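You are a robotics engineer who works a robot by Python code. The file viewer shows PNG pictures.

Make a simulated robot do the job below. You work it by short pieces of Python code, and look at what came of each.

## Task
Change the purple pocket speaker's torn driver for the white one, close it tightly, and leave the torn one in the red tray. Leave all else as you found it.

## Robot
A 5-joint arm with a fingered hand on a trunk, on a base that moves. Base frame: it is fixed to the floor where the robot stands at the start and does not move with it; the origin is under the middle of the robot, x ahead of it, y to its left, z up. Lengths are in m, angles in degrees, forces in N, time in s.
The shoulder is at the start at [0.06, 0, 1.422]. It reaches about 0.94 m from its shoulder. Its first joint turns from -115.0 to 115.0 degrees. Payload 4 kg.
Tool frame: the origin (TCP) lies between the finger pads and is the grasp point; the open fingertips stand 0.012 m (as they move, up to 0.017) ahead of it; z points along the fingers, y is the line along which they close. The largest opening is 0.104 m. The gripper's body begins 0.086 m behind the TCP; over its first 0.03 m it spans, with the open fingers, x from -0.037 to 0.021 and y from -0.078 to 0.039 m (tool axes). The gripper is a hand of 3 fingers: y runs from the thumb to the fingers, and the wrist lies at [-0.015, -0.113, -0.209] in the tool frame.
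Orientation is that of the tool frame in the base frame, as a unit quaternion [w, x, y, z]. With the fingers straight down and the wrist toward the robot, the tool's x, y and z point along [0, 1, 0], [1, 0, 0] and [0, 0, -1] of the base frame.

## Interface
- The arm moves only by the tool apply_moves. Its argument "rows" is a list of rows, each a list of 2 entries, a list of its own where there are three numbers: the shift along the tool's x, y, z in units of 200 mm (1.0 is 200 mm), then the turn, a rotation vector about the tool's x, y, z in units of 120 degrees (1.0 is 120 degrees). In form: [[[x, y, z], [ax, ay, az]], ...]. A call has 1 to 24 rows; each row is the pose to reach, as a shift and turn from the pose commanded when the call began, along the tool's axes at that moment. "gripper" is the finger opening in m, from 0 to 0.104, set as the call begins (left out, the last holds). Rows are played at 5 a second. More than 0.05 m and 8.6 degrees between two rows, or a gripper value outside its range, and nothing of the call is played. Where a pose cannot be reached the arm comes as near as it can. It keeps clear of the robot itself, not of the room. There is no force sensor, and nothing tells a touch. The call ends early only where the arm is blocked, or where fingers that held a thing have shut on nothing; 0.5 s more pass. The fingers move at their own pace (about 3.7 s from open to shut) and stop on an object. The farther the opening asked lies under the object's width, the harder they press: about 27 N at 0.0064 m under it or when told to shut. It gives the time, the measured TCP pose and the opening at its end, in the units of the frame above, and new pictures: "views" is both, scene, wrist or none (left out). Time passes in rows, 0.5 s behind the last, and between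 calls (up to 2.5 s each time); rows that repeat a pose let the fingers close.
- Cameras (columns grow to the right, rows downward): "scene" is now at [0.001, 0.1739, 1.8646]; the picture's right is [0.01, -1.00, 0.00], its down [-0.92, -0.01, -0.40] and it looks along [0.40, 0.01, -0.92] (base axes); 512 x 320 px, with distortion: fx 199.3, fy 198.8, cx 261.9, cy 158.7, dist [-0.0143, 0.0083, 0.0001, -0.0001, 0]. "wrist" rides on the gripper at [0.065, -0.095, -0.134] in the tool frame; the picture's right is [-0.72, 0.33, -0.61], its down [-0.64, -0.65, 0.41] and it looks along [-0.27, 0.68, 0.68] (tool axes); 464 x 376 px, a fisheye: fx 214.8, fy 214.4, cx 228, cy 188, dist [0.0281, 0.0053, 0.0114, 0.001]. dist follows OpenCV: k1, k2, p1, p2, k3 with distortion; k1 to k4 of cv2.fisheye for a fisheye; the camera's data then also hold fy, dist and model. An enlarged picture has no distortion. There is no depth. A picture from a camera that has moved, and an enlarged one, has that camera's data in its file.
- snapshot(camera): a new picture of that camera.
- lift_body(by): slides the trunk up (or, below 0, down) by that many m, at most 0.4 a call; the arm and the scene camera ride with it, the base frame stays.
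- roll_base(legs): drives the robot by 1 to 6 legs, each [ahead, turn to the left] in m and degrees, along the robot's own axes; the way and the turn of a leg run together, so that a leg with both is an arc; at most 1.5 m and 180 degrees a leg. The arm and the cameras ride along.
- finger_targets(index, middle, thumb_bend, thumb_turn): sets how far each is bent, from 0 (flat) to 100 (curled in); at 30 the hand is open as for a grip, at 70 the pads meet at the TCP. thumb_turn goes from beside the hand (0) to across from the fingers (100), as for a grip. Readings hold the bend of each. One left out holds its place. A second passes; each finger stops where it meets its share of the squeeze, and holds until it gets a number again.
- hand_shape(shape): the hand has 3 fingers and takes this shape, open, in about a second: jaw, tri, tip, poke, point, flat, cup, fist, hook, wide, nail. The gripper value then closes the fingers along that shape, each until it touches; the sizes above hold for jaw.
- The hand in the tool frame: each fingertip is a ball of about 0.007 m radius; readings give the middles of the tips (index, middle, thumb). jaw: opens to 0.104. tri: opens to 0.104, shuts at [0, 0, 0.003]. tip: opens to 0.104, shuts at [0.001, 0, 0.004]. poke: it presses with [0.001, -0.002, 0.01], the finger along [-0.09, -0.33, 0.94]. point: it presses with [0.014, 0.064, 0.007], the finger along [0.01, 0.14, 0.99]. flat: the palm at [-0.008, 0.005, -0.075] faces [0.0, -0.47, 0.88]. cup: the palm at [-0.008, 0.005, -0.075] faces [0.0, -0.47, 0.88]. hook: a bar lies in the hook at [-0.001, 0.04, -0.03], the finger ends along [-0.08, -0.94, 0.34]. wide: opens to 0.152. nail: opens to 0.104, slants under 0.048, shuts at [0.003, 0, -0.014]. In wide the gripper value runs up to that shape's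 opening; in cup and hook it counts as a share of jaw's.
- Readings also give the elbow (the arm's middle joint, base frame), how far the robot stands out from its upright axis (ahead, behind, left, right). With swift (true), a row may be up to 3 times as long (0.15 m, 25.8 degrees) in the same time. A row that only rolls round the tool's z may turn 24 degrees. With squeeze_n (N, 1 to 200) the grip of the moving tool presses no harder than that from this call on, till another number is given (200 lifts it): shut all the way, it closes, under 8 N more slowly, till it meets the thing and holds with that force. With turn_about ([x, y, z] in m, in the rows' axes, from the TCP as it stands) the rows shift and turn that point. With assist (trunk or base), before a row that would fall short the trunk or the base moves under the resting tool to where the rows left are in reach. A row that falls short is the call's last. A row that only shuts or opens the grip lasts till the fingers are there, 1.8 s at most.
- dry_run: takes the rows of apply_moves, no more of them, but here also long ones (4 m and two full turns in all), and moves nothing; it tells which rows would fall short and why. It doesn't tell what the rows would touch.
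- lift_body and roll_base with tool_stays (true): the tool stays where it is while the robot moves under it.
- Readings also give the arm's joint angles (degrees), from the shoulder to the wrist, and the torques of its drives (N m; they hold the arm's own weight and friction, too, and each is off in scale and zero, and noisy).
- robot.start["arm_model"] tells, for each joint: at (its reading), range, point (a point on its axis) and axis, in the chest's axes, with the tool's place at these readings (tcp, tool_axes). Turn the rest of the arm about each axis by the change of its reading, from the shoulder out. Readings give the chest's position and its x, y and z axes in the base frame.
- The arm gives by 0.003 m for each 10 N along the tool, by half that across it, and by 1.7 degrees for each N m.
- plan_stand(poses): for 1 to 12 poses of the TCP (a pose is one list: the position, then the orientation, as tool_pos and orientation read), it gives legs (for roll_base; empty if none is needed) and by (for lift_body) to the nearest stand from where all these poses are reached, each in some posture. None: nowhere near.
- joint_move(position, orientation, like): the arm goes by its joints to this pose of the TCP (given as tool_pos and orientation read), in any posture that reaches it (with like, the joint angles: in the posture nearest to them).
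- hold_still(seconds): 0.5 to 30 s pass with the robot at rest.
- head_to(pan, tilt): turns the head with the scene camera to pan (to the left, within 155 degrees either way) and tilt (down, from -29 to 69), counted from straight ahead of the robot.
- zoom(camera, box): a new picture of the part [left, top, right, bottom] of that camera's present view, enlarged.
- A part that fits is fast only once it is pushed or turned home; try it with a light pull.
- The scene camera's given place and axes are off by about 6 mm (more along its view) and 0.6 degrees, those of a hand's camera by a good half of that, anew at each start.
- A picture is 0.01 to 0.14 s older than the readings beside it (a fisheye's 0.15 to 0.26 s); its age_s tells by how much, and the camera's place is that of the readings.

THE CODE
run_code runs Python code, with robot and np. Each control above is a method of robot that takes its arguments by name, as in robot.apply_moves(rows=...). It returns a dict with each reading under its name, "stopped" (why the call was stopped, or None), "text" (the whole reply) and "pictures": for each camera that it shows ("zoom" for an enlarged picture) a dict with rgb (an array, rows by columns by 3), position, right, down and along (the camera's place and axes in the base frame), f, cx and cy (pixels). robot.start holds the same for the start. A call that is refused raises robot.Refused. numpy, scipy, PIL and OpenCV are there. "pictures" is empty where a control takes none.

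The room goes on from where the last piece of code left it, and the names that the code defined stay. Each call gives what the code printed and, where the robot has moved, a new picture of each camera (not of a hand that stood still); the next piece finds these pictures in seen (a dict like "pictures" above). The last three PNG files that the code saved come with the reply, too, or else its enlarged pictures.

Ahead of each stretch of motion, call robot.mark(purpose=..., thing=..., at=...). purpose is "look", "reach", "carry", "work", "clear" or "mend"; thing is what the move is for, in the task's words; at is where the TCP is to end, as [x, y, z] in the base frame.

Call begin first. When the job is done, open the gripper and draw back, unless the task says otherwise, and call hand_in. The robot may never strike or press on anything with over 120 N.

Request:
begin()

```text
The code runs in /workdir/runs/start0.
time_s: 0.0
tool_pos: [0.3444, 0.0256, 0.9587]
orientation: [0.157, 0.686, 0.685, 0.188]
finger_gap: 0.1037
shape: jaw
bend: [30.0, 30.0, 30.0, 97.0]
fingertips: [[0.0057, 0.0581, 0.0036], [-0.0112, 0.0588, 0.0038], [0.0004, -0.0589, 0.002]]
joint angles: [-1.8, 97.0, 0.0, 132.8, 0.0, -115.1, 2.8]
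joint torques: [-0.11, -11.4, 0.05, 5.06, 0.03, -0.88, 0.04]
elbow: [0.3902, 0.0094, 1.343]
trunk travel left (down, up): [-0.935, 0.055]
robot x, y, heading: [-0.0023, 0.0021, 0.1]
stands out: [0.464, 0.286, 0.326, 0.326]
chest position: [-0.0009, -0.0004, 1.4246]
chest axes: [[1.0, 0.0, 0.0], [0.0, 1.0, -0.0001], [0.0, 0.0001, 1.0]]
head pan, tilt: [0.8, 66.7]
at 0 s; pictures: scene, wrist
```

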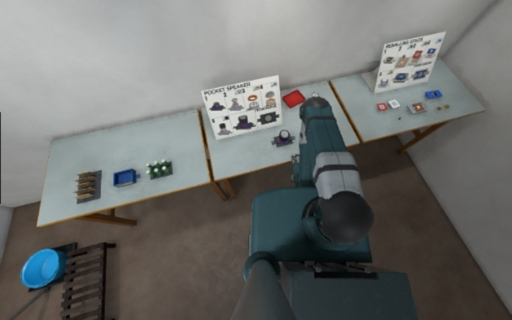

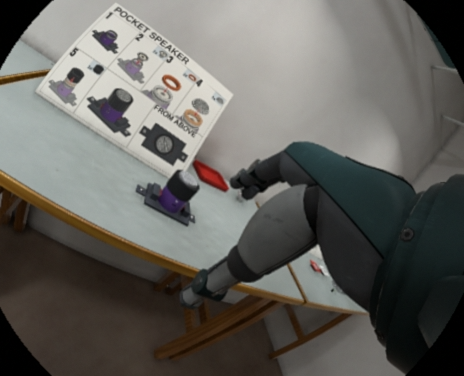

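```python
print(robot.start.keys())
print(robot.start['arm_model'])
from PIL import Image
def sv(p,name,scale=1):
    im=Image.fromarray(np.asarray(p['rgb']).astype(np.uint8))
    if scale!=1: im=im.resize((int(im.width*scale),int(im.height*scale)),Image.LANCZOS)
    im.save(name)
r=robot.zoom(camera='scene',box=[195,70,295,145]);p=r['pictures']['zoom'];print(r['text']);print({k:v for k,v in p.items() if k!='rgb'},p['rgb'].shape); sv(p,'a.png')
r=robot.zoom(camera='wrist',box=[30,0,240,180]);p=r['pictures']['zoom']; sv(p,'b.png')
r=robot.zoom(camera='wrist',box=[125,150,245,240]);p=r['pictures']['zoom']; sv(p,'c.png')
```

```text
dict_keys(['stopped', 'text', 'time_s', 'tool_pos', 'orientation', 'finger_gap', 'shape', 'bend', 'fingertips', 'joint angles', 'joint torques', 'elbow', 'trunk travel left (down, up)', 'robot x, y, heading', 'stands out', 'chest position', 'chest axes', 'head pan, tilt', 'pictures', 'arm_model'])
{'at': [-1.81, 97.01, 0.0, 132.83, 0.0, -115.13, 2.76], 'range': [[-112.0, 112.0], [-18.0, 155.0], [0.0, 0.0], [2.0, 147.0], [0.0, 0.0], [-115.0, 115.0], [-172.0, 172.0]], 'point': [[0.06, -0.0001, -0.1019], [0.06, -0.0001, -0.0019], [0.161, 0.0031, -0.0144], [0.3921, 0.0104, -0.0804], [0.3295, 0.0084, -0.1822], [0.1453, 0.0026, -0.3377], [0.2088, 0.0046, -0.367]], 'axis': [[0.0, 0.0001, -1.0], [-0.0316, 0.9995, 0.0001], [0.0, 0.0, 0.0], [-0.0316, 0.9995, 0.0001], [0.0, 0.0, 0.0], [-0.0316, 0.9995, 0.0001], [0.908, 0.0288, -0.418]], 'slides': [False, False, False, False, False, False, False], 'tcp': [0.344, 0.0257, -0.4675], 'tool_axes': [[-0.0115, 0.999, 0.0439], [0.881, -0.0107, 0.4731], [0.4731, 0.0441, -0.8799]]}
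4.24 times; it has an f, cx and cy of its own
{'position': array([1.0000e-03, 1.7390e-01, 1.8646e+00]), 'right': array([ 1.470e-02, -9.999e-01,  1.000e-04]), 'down': array([-0.9181, -0.0136, -0.3961]), 'along': array([ 0.396 ,  0.0058, -0.9182]), 'f': 844.2, 'cx': 327.7, 'cy': 378.1, 'age_s': 0.054} (320, 512, 3)
at 0 s; pictures: a.png, b.png, c.png
```

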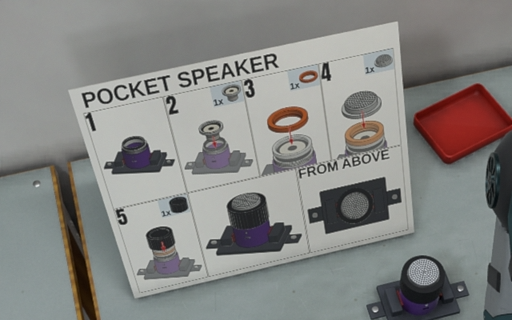

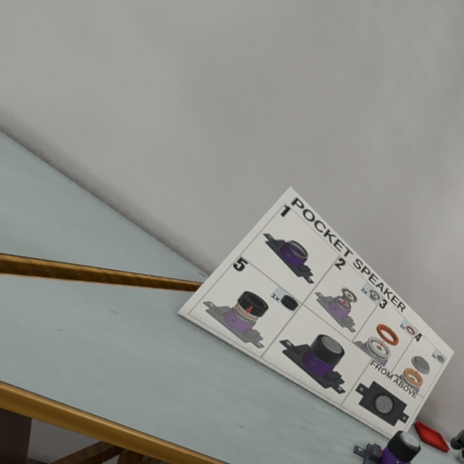

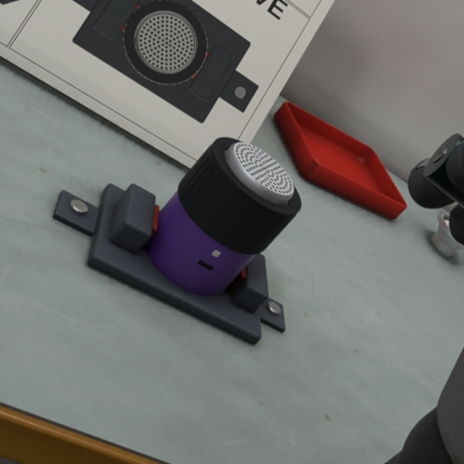

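```python
def Z(cam,box,name,scale=2):
    r=robot.zoom(camera=cam,box=[float(b) for b in box]);p=r['pictures']['zoom']; sv(p,name,scale); return p
p=Z('scene',[200,80,250,115],'a.png')
p=Z('scene',[236,76,286,111],'b.png')
p=Z('scene',[210,105,262,140],'c.png')
```

```text
at 0 s; pictures: a.png, b.png, c.png
```

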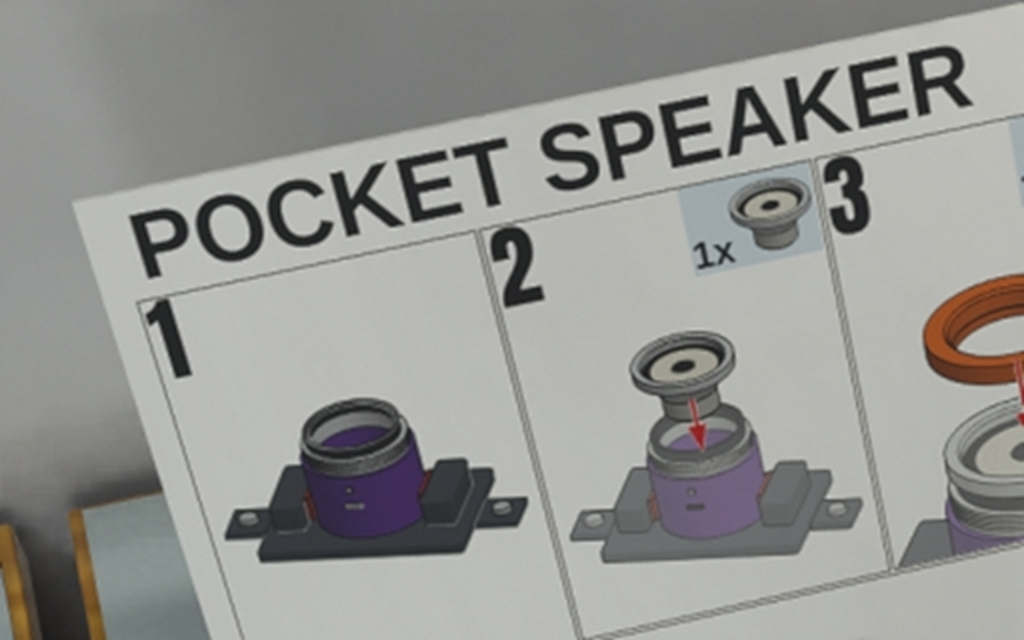

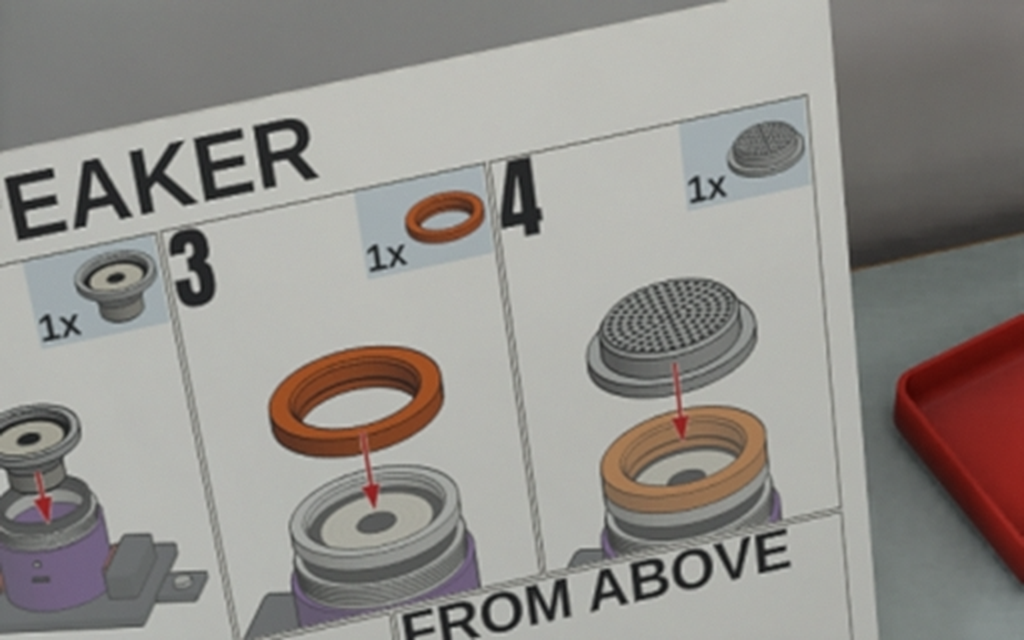

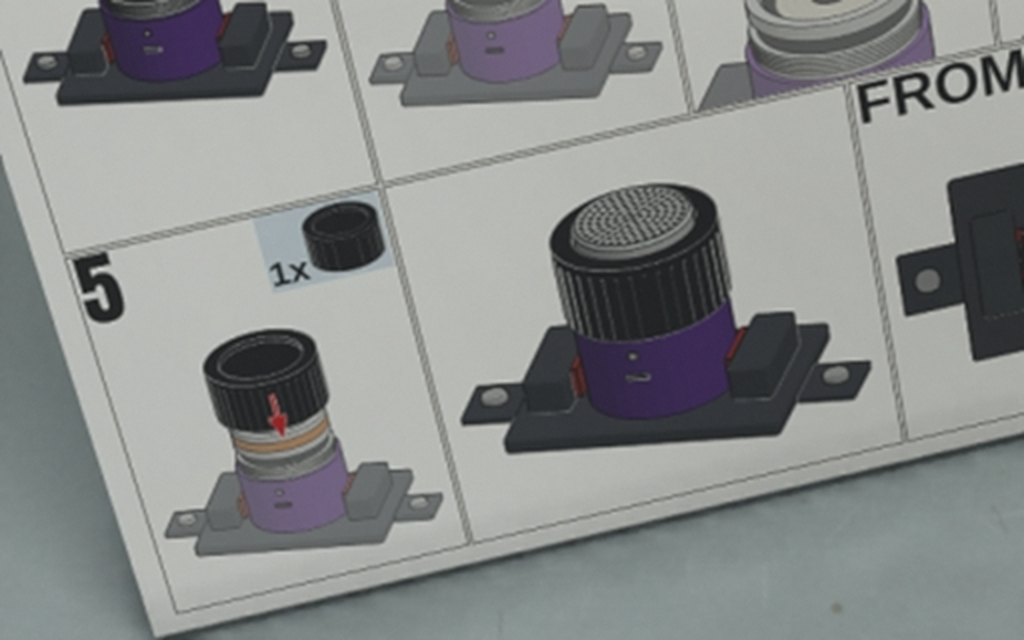

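```python
ps1=Z('scene',[260,120,308,150],'a.png')
ps2=Z('scene',[270,75,380,155],'b.png')
pw1=Z('wrist',[205,165,275,225],'c.png')
```

```text
at 0 s; pictures: a.png, b.png, c.png
```

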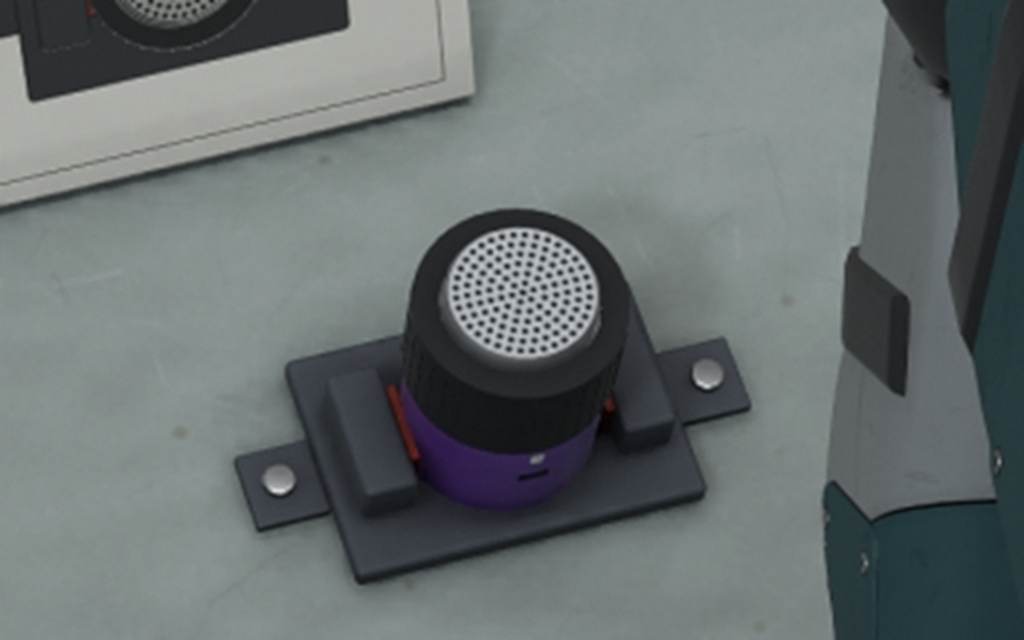

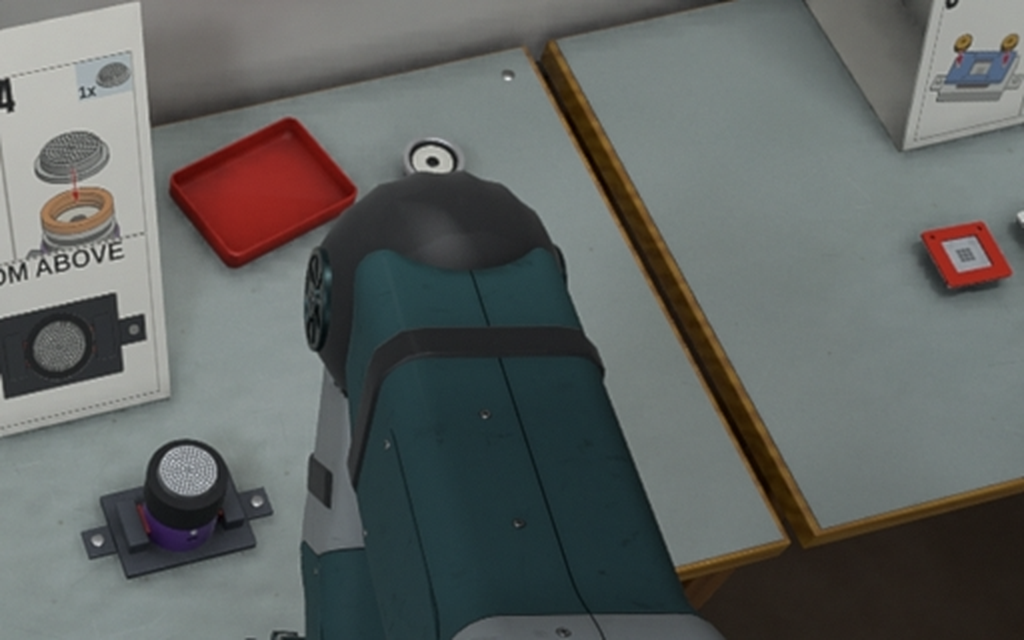

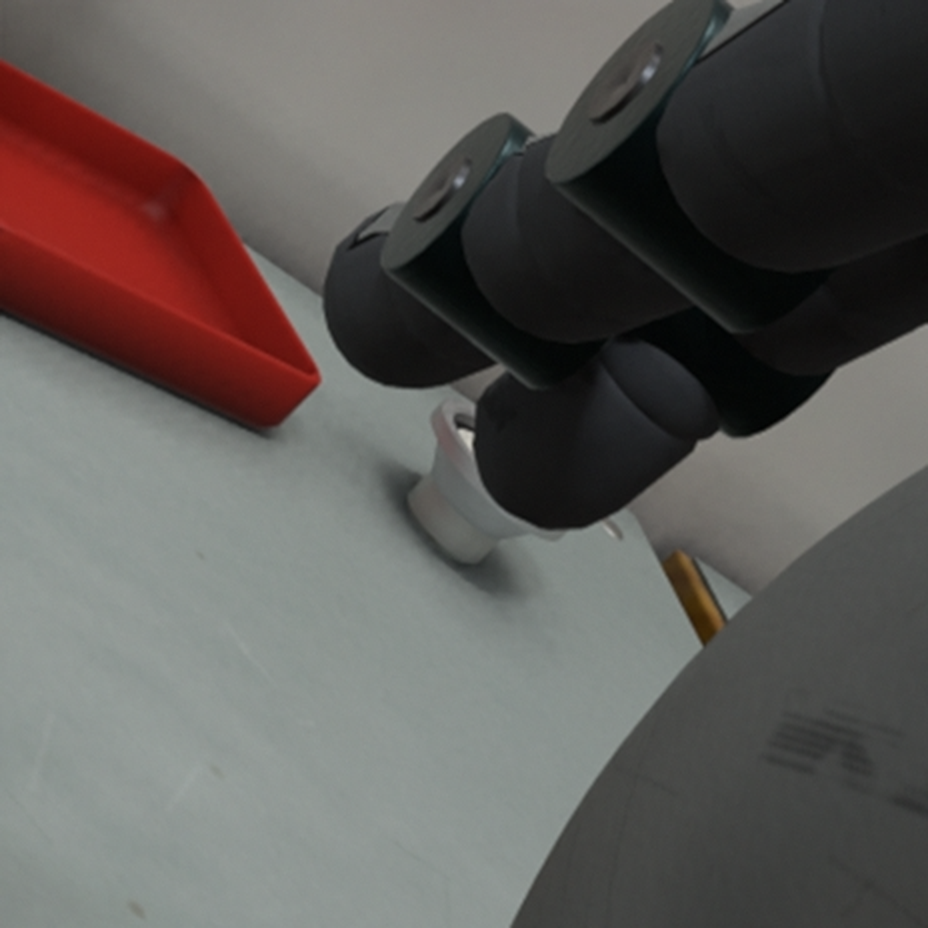

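```python
import cv2
from scipy.spatial.transform import Rotation as Rot
from scipy.optimize import least_squares
def ray(p,u,v,s=2):
    u=(u+0.5)/s-0.5; v=(v+0.5)/s-0.5
    d=np.array(p['along'])+np.array(p['right'])*(u-p['cx'])/p['f']+np.array(p['down'])*(v-p['cy'])/p['f']
    return np.array(p['position']),d/np.linalg.norm(d)
def proj(p,X,s=2):
    d=np.atleast_2d(X)-np.array(p['position'])
    z=d@np.array(p['along']); u=d@np.array(p['right'])/z*p['f']+p['cx']; v=d@np.array(p['down'])/z*p['f']+p['cy']
    return np.c_[(u+0.5)*s-0.5,(v+0.5)*s-0.5]
def tri(rays):
    A=np.zeros((3,3));b=np.zeros(3)
    for o,d in rays:
        M=np.eye(3)-np.outer(d,d);A+=M;b+=M@o
    X=np.linalg.solve(A,b)
    return X,[np.linalg.norm(np.cross(X-o,d)) for o,d in rays]
def onz(p,u,v,z,s=2):
    o,d=ray(p,u,v,s); return o+d*(z-o[2])/d[2]
np.set_printoptions(precision=4,suppress=True,linewidth=160)
pw2=Z('wrist',[132,160,208,232],'a.png')
print({k:v for k,v in pw2.items() if k!='rgb'})
print({k:v for k,v in ps1.items() if k!='rgb'})
print({k:v for k,v in robot.start['pictures']['wrist'].items() if k!='rgb'})
sv(robot.start['pictures']['wrist'],'b.png',2)
sv(robot.start['pictures']['scene'],'c.png',2)
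```

```text
{'position': array([0.1971, 0.0863, 1.0351]), 'right': array([ 0.0053, -0.7497,  0.6617]), 'down': array([-0.376 , -0.6147, -0.6934]), 'along': array([ 0.9266, -0.2451, -0.2852]), 'f': 1190.7, 'cx': 575.0, 'cy': 183.1, 'age_s': 0.257}
{'position': array([0.001 , 0.1739, 1.8646]), 'right': array([ 0.0147, -0.9999,  0.0001]), 'down': array([-0.9181, -0.0136, -0.3961]), 'along': array([ 0.396 ,  0.0058, -0.9182]), 'f': 2119.6, 'cx': 20.2, 'cy': 412.9, 'age_s': 0.054}
{'position': array([0.1971, 0.0863, 1.0351]), 'right': array([ 0.0053, -0.7497,  0.6617]), 'down': array([-0.376 , -0.6147, -0.6934]), 'along': array([ 0.9266, -0.2451, -0.2852]), 'f': 214.8, 'cx': 228.0, 'cy': 188.0, 'fy': 214.4, 'dist': array([0.0281, 0.0053, 0.0114, 0.001 ]), 'model': 'fisheye', 'age_s': 0.257}
at 0 s; pictures: a.png, b.png, c.png
```

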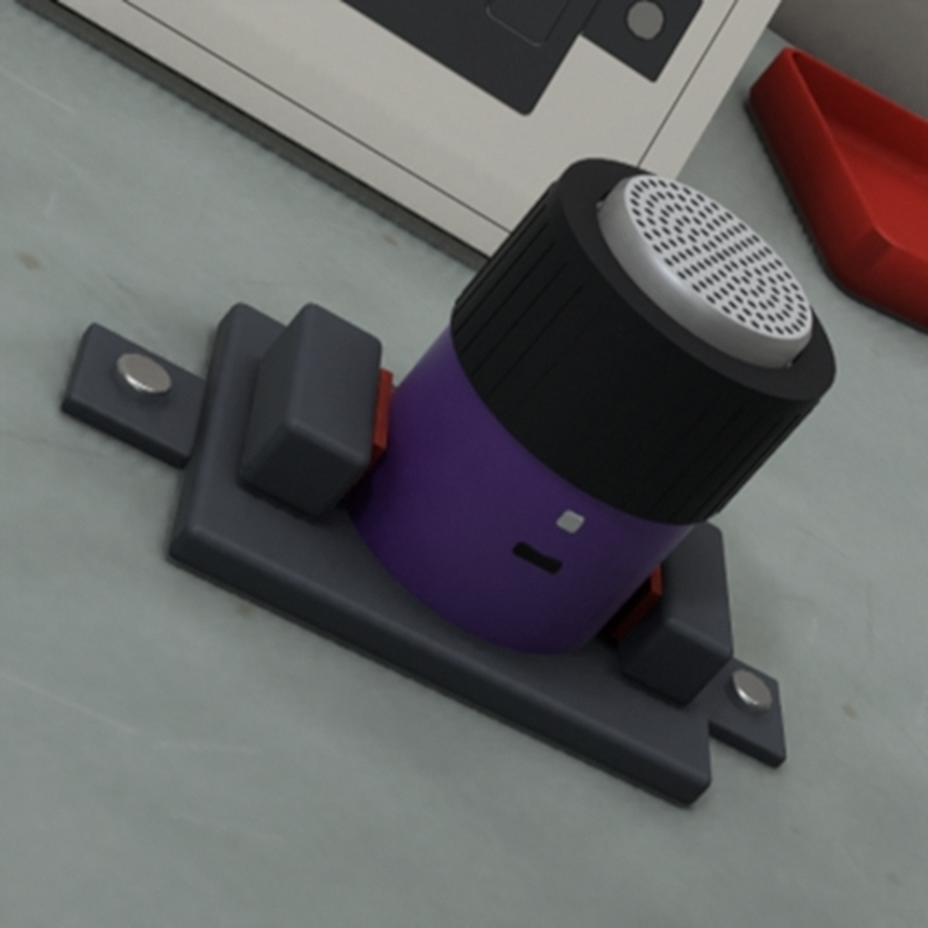

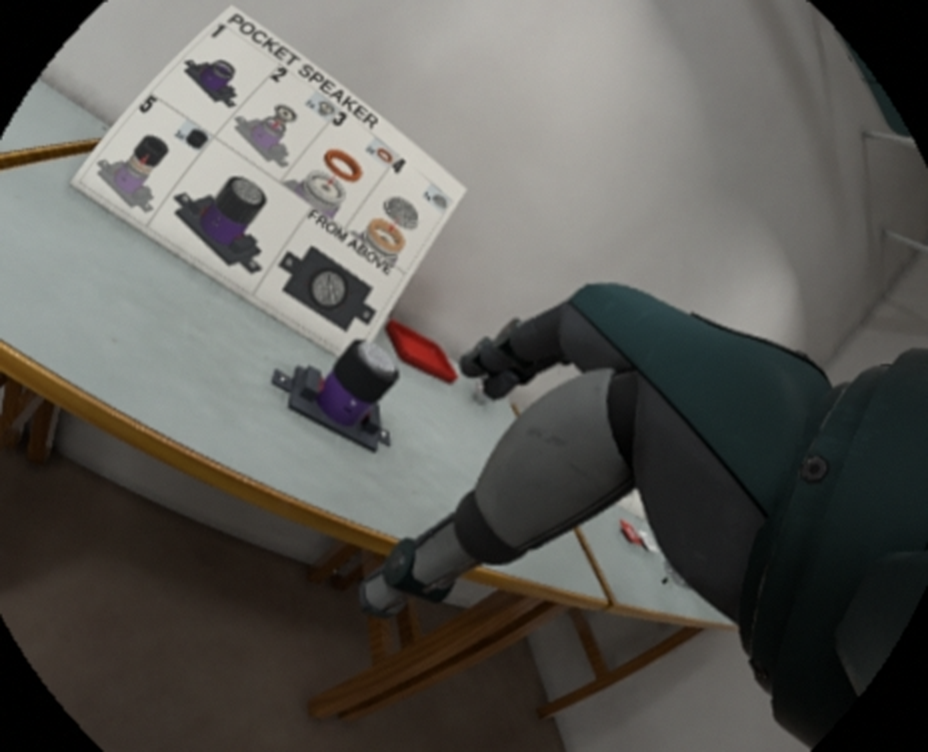

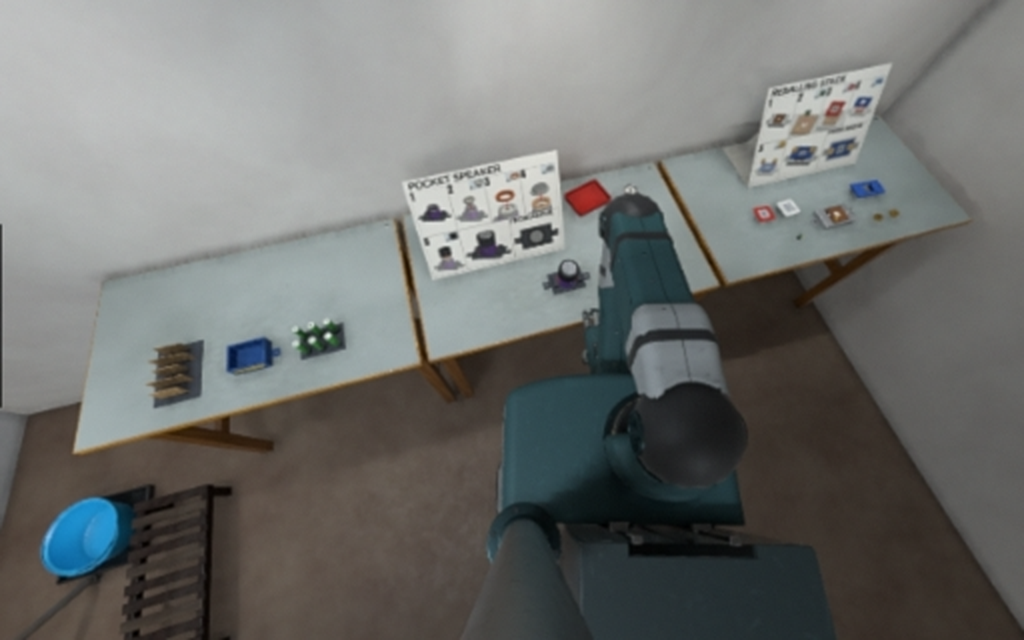

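```python
pairs={'screwL':((278,479),(144,372)),'screwR':((707,374),(752,689)),'grille':((523,292),(717,257)),'led':((537,459),(570,521)),'port':((533,475),(537,558)),
'spot1':((180,433),(29,262)),'spot2':((324,160),(390,240)),'spot3':((787,300),(850,710)),'spot4':((409,585),(244,608)),'tabL':((258,530),(62,409)),'tabR':((750,410),(781,767))}
for k,(a,b) in pairs.items():
    X,e=tri([ray(ps1,*a),ray(pw2,*b)]);print(k,X,np.array(e))
```

```text
screwL [0.5629 0.1149 0.8106] [0.0007 0.0007]
screwR [ 0.5982 -0.0066  0.8106] [0.0001 0.0001]
grille [0.5816 0.0537 0.8827] [0.0001 0.0001]
led [0.554  0.0461 0.8404] [0.0003 0.0003]
port [0.554  0.0462 0.8312] [0.0003 0.0003]
spot1 [0.5809 0.1422 0.8038] [0.0008 0.0008]
spot2 [0.6717 0.1004 0.8041] [0.0006 0.0006]
spot3 [ 0.6264 -0.0316  0.8043] [0.0001 0.0001]
spot4 [0.5329 0.0785 0.805 ] [0.0005 0.0005]
tabL [0.5501 0.1203 0.8041] [0.0007 0.0007]
tabR [ 0.5894 -0.0191  0.8057] [0.0002 0.0002]
at 0 s; pictures: none, as the robot has not moved
```

```python
from PIL import ImageDraw
def circ(c,r,n=90):
    t=np.linspace(0,2*np.pi,n);return np.c_[c[0]+r*np.cos(t),c[1]+r*np.sin(t),np.full(n,c[2])]
def overlay(p,curves,name,s=2):
    im=Image.fromarray(np.asarray(p['rgb']).astype(np.uint8));im=im.resize((im.width*s,im.height*s),Image.LANCZOS)
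    a=(np.asarray(im)/255.)**0.7*255; im=Image.fromarray(a.astype(np.uint8))
    d=ImageDraw.Draw(im)
    for c in curves:
        for u,v in proj(p,c,s): d.ellipse([u-1,v-1,u+1,v+1],fill=(0,255,0))
    im.save(name)
S=np.array([0.5812,0.0538])
cv=[circ([*S,0.8827],0.020),circ([*S,0.8765],0.030),circ([*S,0.8455],0.030),circ([*S,0.813],0.0275)]
overlay(pw2,cv,'a.png');overlay(ps1,cv,'b.png')
for n,uv,z in [('tray',(171,187),0.82),('tray',(290,118),0.82),('tray',(357,191),0.82),('tray',(233,262),0.82),('drv',(433,158),0.828),('card',(170,397),0.804),('tblFR',(786,540),0.804),('tblBR',(526,47),0.804)]:
    print(n,onz(ps2,*uv,z))
ps3=Z('scene',[298,84,330,104],'c.png')
```

```text
tray [0.889  0.0527 0.82  ]
tray [ 0.9639 -0.05    0.82  ]
tray [ 0.8871 -0.1011  0.82  ]
tray [0.8135 0.0045 0.82  ]
drv [ 0.9156 -0.1646  0.828 ]
card [0.6946 0.057  0.804 ]
tblFR [ 0.5739 -0.4063  0.804 ]
tblBR [ 1.0619 -0.2656  0.804 ]
at 0 s; pictures: a.png, b.png, c.png
```

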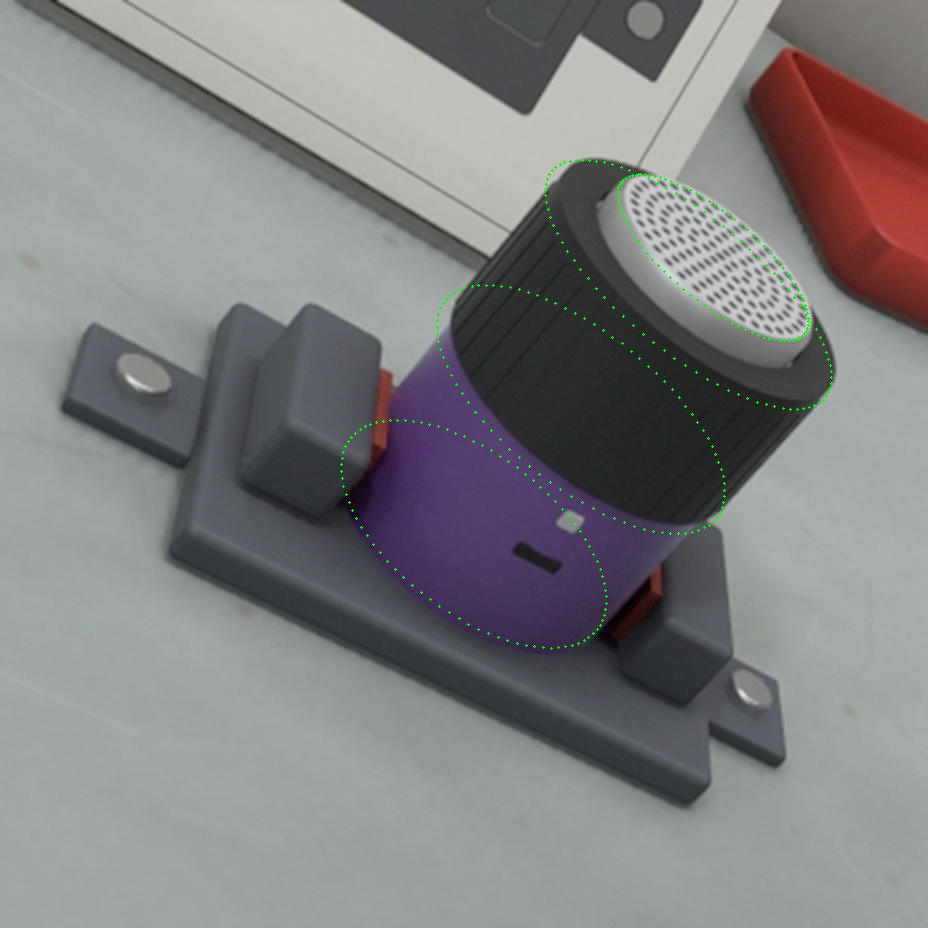

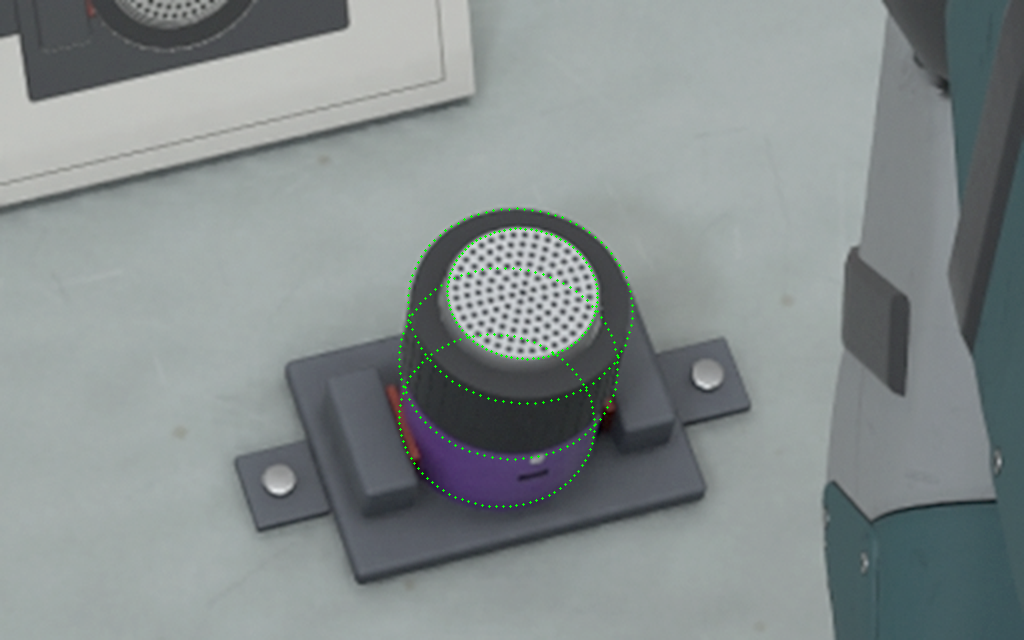

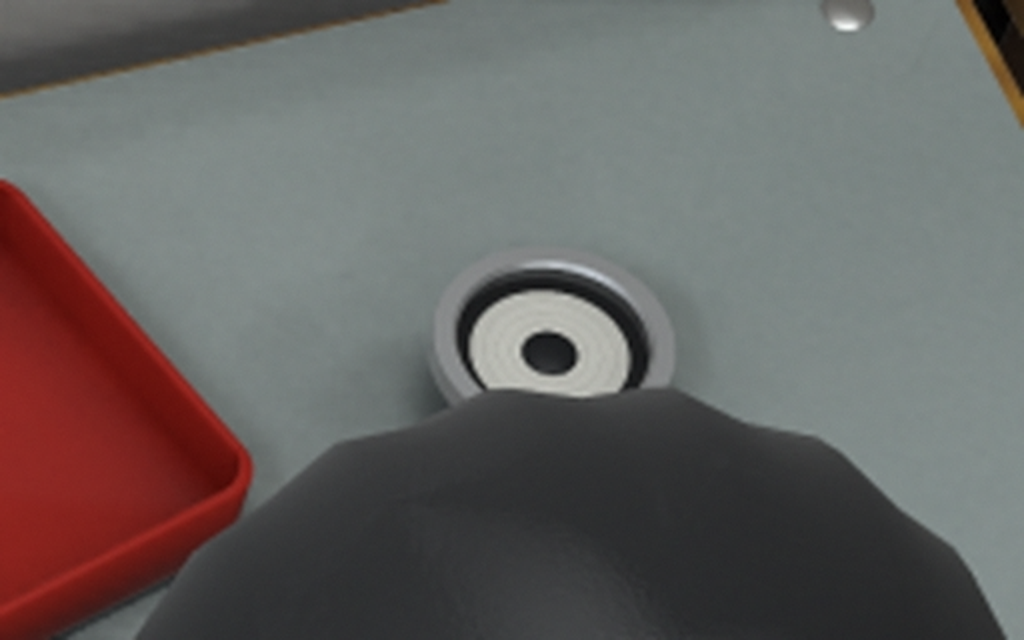

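```python
pf=Z('wrist',[222,125,322,215],'a.png')
pt=Z('wrist',[170,175,330,320],'b.png')
pg=Z('scene',[280,145,330,190],'c.png')
st=robot.start
def RQ(q): return Rot.from_quat([q[1],q[2],q[3],q[0]]).as_matrix()
def QR(R):
    q=Rot.from_matrix(R).as_quat(); return [float(q[3]),float(q[0]),float(q[1]),float(q[2])]
print(st['text'])
print(st['tool_pos'],st['orientation'])
print([m for m in dir(robot) if not m.startswith('_')])
```

```text
time_s: 0.0
tool_pos: [0.3444, 0.0256, 0.9587]
orientation: [0.157, 0.686, 0.685, 0.188]
finger_gap: 0.1037
shape: jaw
bend: [30.0, 30.0, 30.0, 97.0]
fingertips: [[0.0057, 0.0581, 0.0036], [-0.0112, 0.0588, 0.0038], [0.0004, -0.0589, 0.002]]
joint angles: [-1.8, 97.0, 0.0, 132.8, 0.0, -115.1, 2.8]
joint torques: [-0.11, -11.4, 0.05, 5.06, 0.03, -0.88, 0.04]
elbow: [0.3902, 0.0094, 1.343]
trunk travel left (down, up): [-0.935, 0.055]
robot x, y, heading: [-0.0023, 0.0021, 0.1]
stands out: [0.464, 0.286, 0.326, 0.326]
chest position: [-0.0009, -0.0004, 1.4246]
chest axes: [[1.0, 0.0, 0.0], [0.0, 1.0, -0.0001], [0.0, 0.0001, 1.0]]
head pan, tilt: [0.8, 66.7]
[0.3444, 0.0256, 0.9587] [0.157, 0.686, 0.685, 0.188]
['Refused', 'start']
at 0 s; pictures: a.png, b.png, c.png
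```

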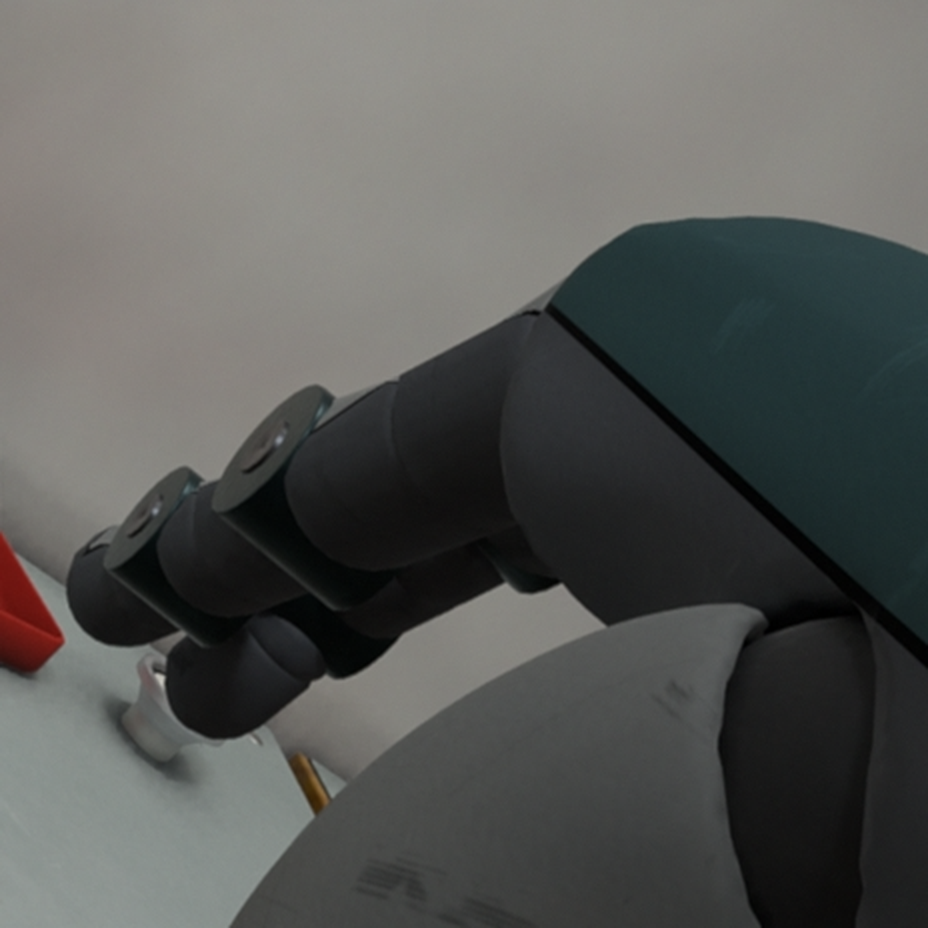

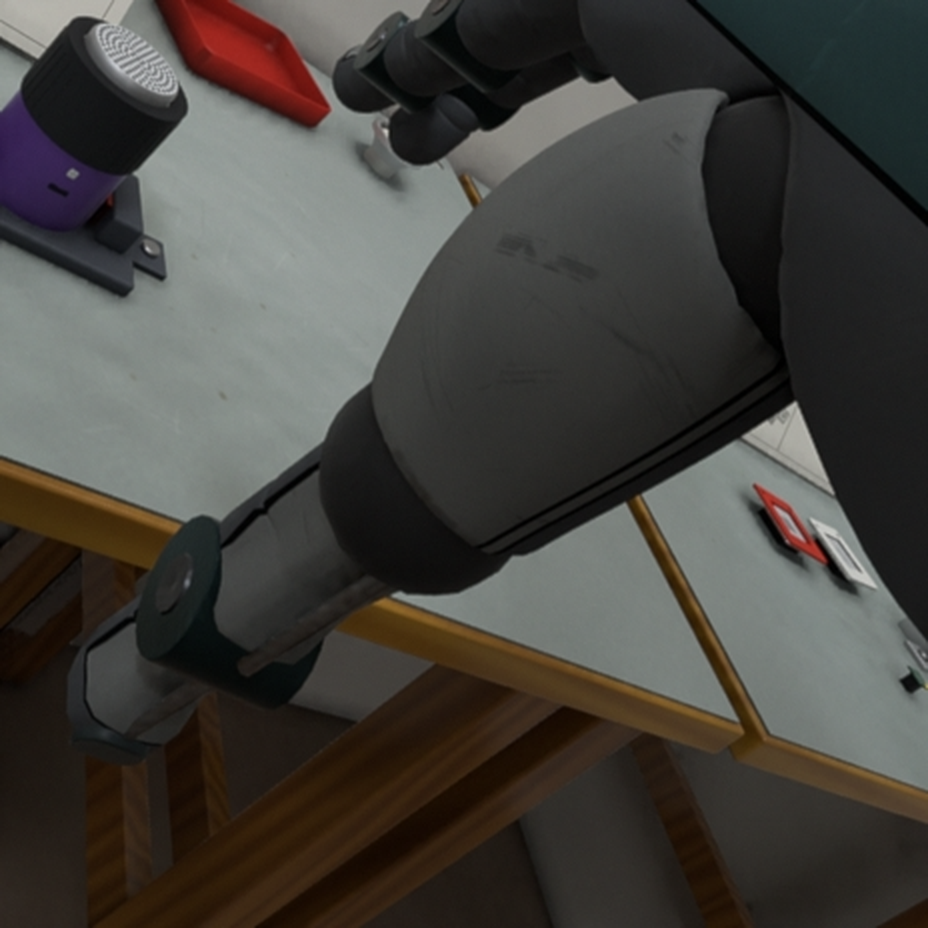

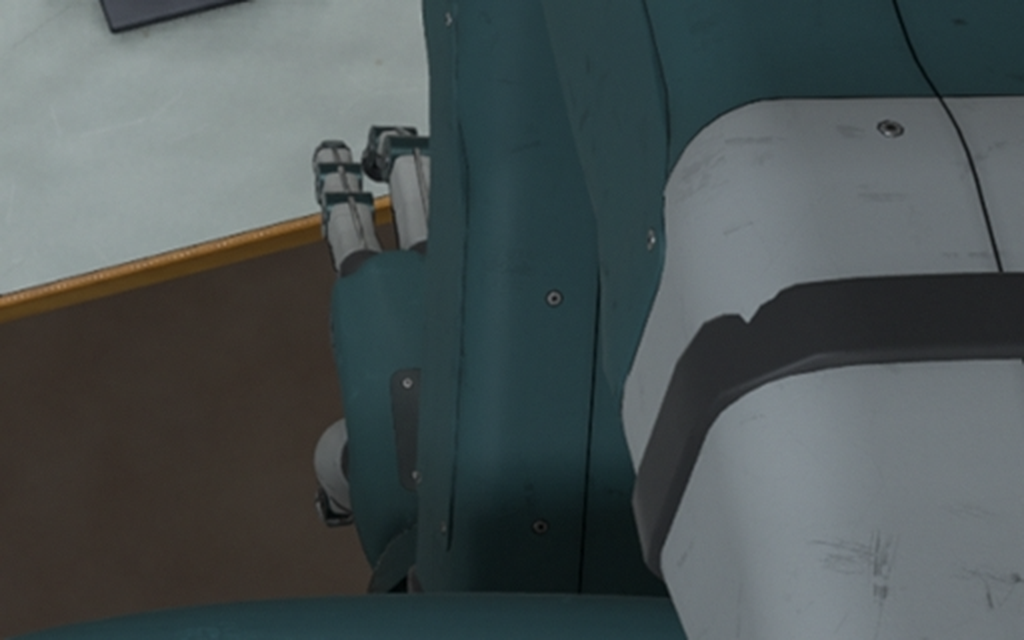

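```python
P0=np.array(st['tool_pos']);R0=RQ(st['orientation'])
def toolx(p,u,v,x,P=None,R=None):
    P=P0 if P is None else P; R=R0 if R is None else R
    o,d=ray(p,u,v);o=R.T@(o-P);d=R.T@d;return o+d*(x-o[0])/d[0]
for n,p,uv,x in [('pip',pf,(265,445),0.02),('dip',pf,(147,516),0.0165),('tip',pf,(115,597),0.0057),('mtip',pf,(218,688),-0.0112),('mcp',pf,(590,400),0.013),('ip',pt,(175,580),0.0115),('tmcp',pt,(420,490),0.001),('ttip',pt,(125,700),0.0004),('tcmc',pt,(720,230),0.001)]:
    X=toolx(p,*uv,x);print(n,X,'u,h',round(0.799*X[1]-0.602*X[2],4),round(0.602*X[1]+0.799*X[2],4))
am=st['arm_model']
JI=[0,1,3,5,6]
def fk(q,chest=None,C=None):
    P=np.array(am['tcp']);R=np.array(am['tool_axes']).T
    U,_,Vt=np.linalg.svd(R);R=U@Vt
    for j,a in list(zip(JI,q))[::-1]:
        ax=np.array(am['axis'][j]);ax=ax/np.linalg.norm(ax);pt_=np.array(am['point'][j])
        M=Rot.from_rotvec(ax*np.radians(a-am['at'][j])).as_matrix()
        P=pt_+M@(P-pt_);R=M@R
    if chest is not None:
        P=np.array(chest)+C@P;R=C@R
    return P,R
print(np.array(am['tool_axes'])@np.array(am['axis'][6]), np.array(am['tool_axes'])@(np.array(am['point'][5])-np.array(am['tcp'])))
pc_s=Z('scene',[250,68,310,132],'a.png');pc_w=Z('wrist',[170,85,250,185],'b.png')
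```

```text
pip [ 0.02    0.0322 -0.0437] u,h 0.052 -0.0156
dip [ 0.0165  0.0446 -0.0183] u,h 0.0466 0.0122
tip [0.0057 0.0582 0.0055] u,h 0.0432 0.0395
mtip [-0.0112  0.0578  0.0048] u,h 0.0433 0.0387
mcp [ 0.013   0.02   -0.0752] u,h 0.0612 -0.048
ip [ 0.0115 -0.0542 -0.0215] u,h -0.0304 -0.0498
tmcp [ 0.001  -0.0409 -0.047 ] u,h -0.0044 -0.0622
ttip [ 0.0004 -0.0618  0.001 ] u,h -0.05 -0.0364
tcmc [ 0.001  -0.0182 -0.0829] u,h 0.0354 -0.0772
[-0.      0.6019  0.7986] [-0.0151 -0.1134 -0.2092]
at 0 s; pictures: a.png, b.png
```

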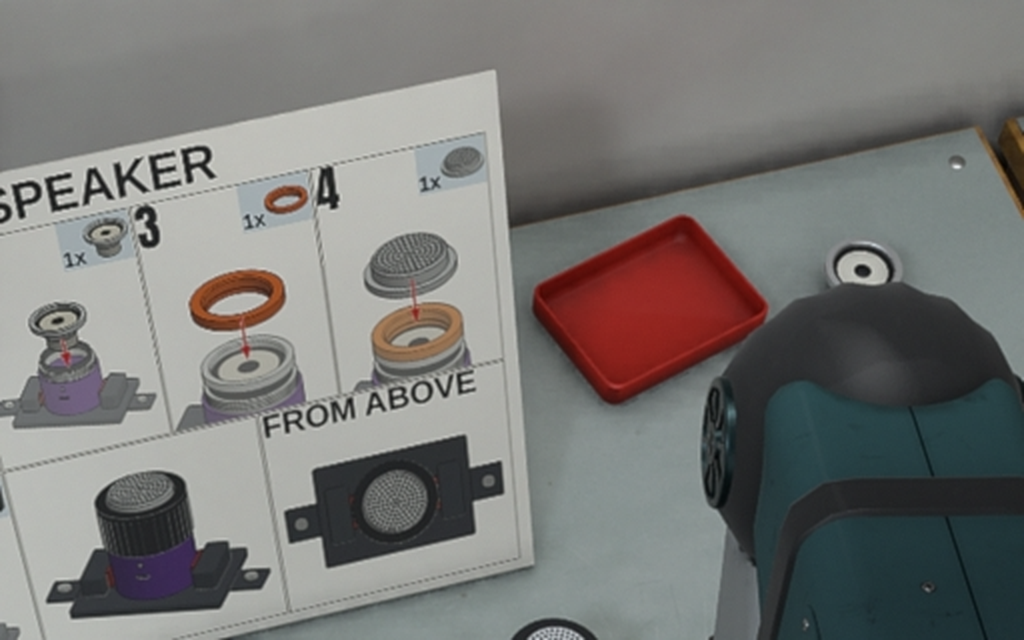

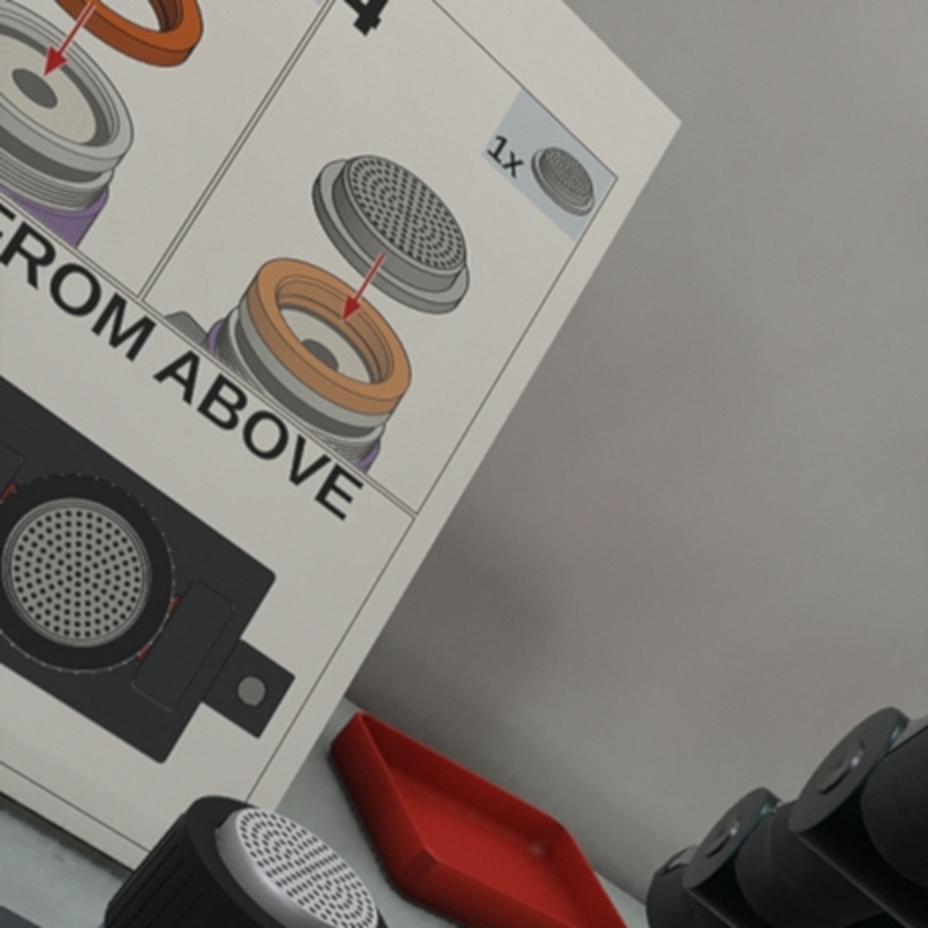

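```python
print('cardTop',tri([ray(pc_s,494,70),ray(pc_w,682,123)]))
ex=np.array([0.5982-0.5629,-0.0066-0.1149,0]);ex/=np.linalg.norm(ex);ey=np.cross([0,0,1],ex);print(ex,ey)
def rect(c,a0,a1,b0,b1,z,n=25):
    cs=[(a0,b0),(a1,b0),(a1,b1),(a0,b1),(a0,b0)];out=[]
    for (p,q),(r,s) in zip(cs[:-1],cs[1:]):
        for t in np.linspace(0,1,n): out.append(np.array([c[0],c[1],z])+ex*(p+t*(r-p))+ey*(q+t*(s-q)))
    return np.array(out)
for k,(a,b) in {'jl1':((366,501),(296,428)),'jl2':((417,485),(366,461)),'jl3':((329,378),(309,304)),'jl4':((377,367),(380,339)),'jr1':((672,421),(732,655)),'pl':((356,571),(183,528)),'pl2':((287,365),(238,304))}.items():
    X,e=tri([ray(ps1,*a),ray(pw2,*b)]);d=X-[*S,0];print(k,X,np.array(e),round(d@ex,4),round(d@ey,4))
S=np.array([0.5812,0.0536])
cv=[circ([*S,0.8772],0.029),circ([*S,0.8472],0.029),rect(S,-0.045,-0.030,-0.02,0.02,0.831),rect(S,0.030,0.045,-0.02,0.02,0.831)]
overlay(pw2,cv,'a.png');overlay(ps1,cv,'b.png')
```

```text
cardTop (array([0.8366, 0.0979, 1.0658]), [np.float64(0.0011444572069284427), np.float64(0.001144457206928444)])
[ 0.279  -0.9603  0.    ] [ 0.9603  0.279  -0.    ]
jl1 [0.5471 0.0909 0.8281] [0.0015 0.0015] -0.0451 -0.0224
jl2 [0.5522 0.0779 0.828 ] [0.0003 0.0003] -0.0312 -0.0212
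jl3 [0.5864 0.1016 0.8265] [0.0003 0.0003] -0.0445 0.0183
jl4 [0.5894 0.0884 0.8277] [0.0002 0.0002] -0.031 0.0175
jr1 [0.5734 0.0065 0.8276] [0.0004 0.0004] 0.0433 -0.0207
pl [0.535  0.0935 0.8091] [0.0005 0.0005] -0.051 -0.0333
pl2 [0.5993 0.1121 0.811 ] [0.0007 0.0007] -0.0509 0.0336
at 0 s; pictures: a.png, b.png
```

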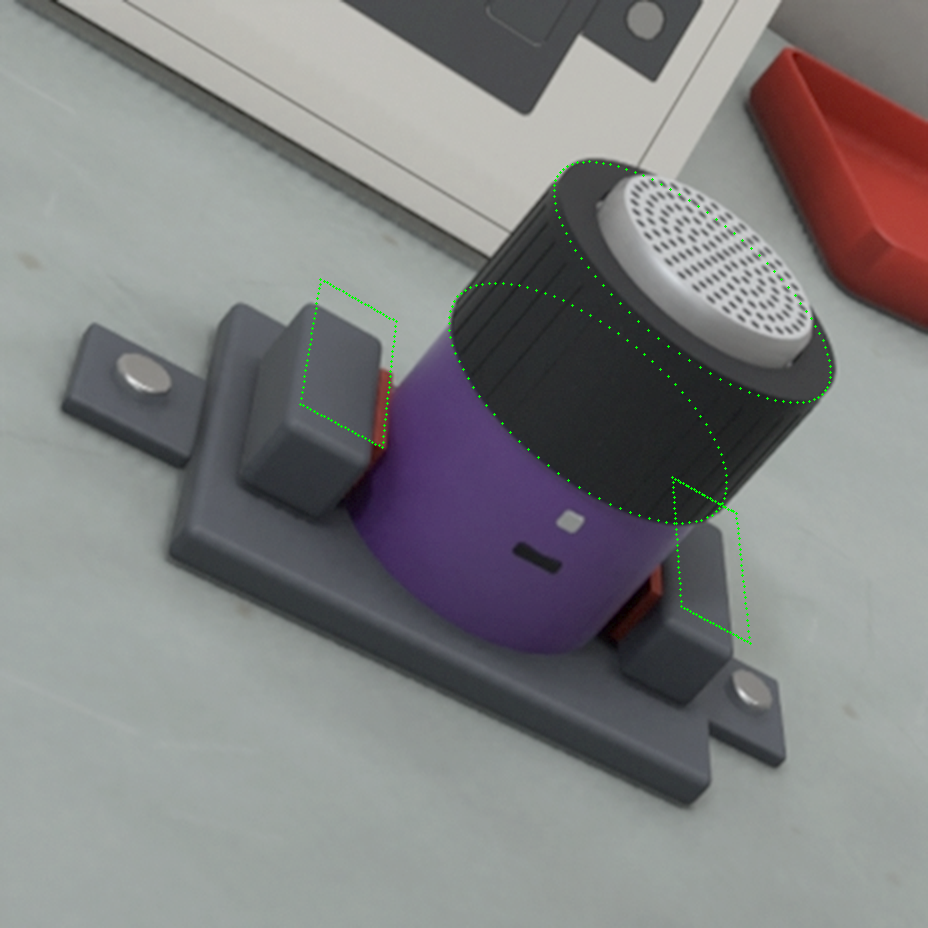

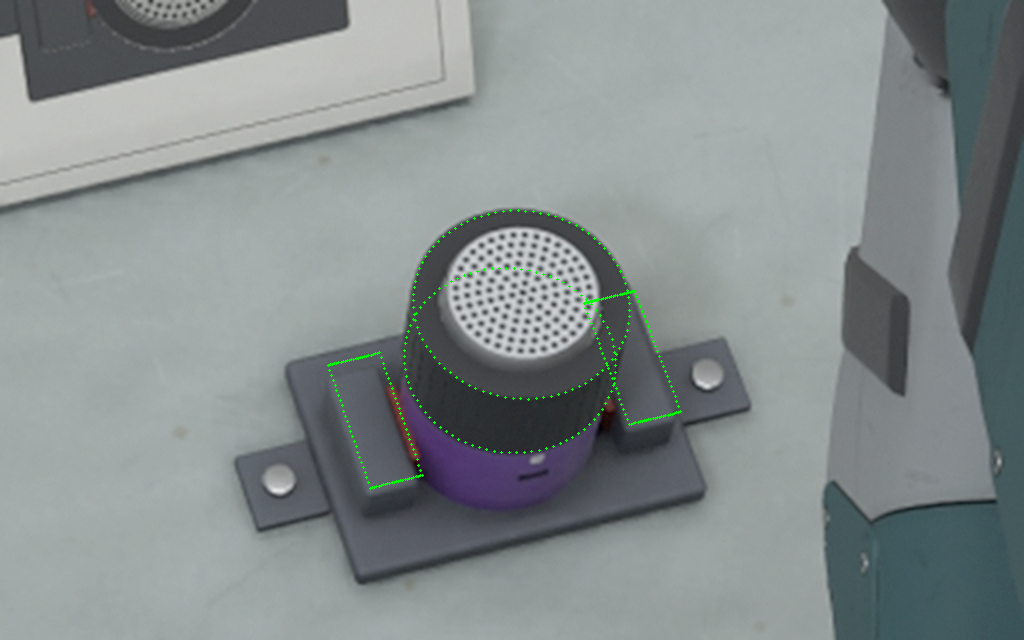

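```python
p=Z('scene',[190,150,310,270],'a.png');pu=Z('wrist',[120,240,380,376],'b.png')
AH=np.array([0,0.6019,0.7986]);AH/=np.linalg.norm(AH);AU=np.array([0,AH[2],-AH[1]]);AX=np.array([1.,0,0])
WR=np.array([-0.0151,-0.1134,-0.2092])
def Rz(a): return Rot.from_euler('z',a,degrees=True).as_matrix()
def Ry(a): return Rot.from_euler('y',a,degrees=True).as_matrix()
RV=np.array([[0,1,0],[1,0,0],[0,0,-1.]]).T@np.array([AX,AU,AH])   # roll axis down, fingers away from the robot
def pose(pt_tool,X,beta,rho,sh):
    # tool point pt_tool at X; roll axis leaning outward by beta; rho: turn, + is counter-clockwise from above
    az=np.degrees(np.arctan2(X[1]-sh[1],X[0]-sh[0]))
    for i in range(60):
        R=Rz(az)@Ry(-beta)@Rz(rho)@RV
        P=np.array(X)-R@np.array(pt_tool);W=P+R@WR
        az+=0.5*(np.degrees(np.arctan2(W[1]-sh[1],W[0]-sh[0]))-az)
    return P,R
for dx in (0.0,0.14):
  sh=[0.06+dx,0]
  L=[pose([0,0,0],[0.9156,-0.1646,0.83],37,0,sh),pose([0,0,0],[0.888,-0.024,0.83],37,0,sh),pose([0,0,0],[*S,0.86],37,0,sh),pose(0.035*AU,[*S,0.877],0,0,sh)]
  print(L[0][1])
  print(robot.plan_stand(poses=[[*map(float,P),*QR(R)] for P,R in L])['text'])
```

```text
[[ 0.2059  0.9786 -0.0001]
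 [ 0.9786 -0.2059  0.    ]
 [ 0.     -0.0001 -1.    ]]
legs: None
by: None
[[ 0.2442  0.9697 -0.0001]
 [ 0.9697 -0.2442  0.    ]
 [ 0.     -0.0001 -1.    ]]
legs: [[0.15, 0.0]]
by: -0.2
at 0 s; pictures: scene, wrist, a.png, b.png
```

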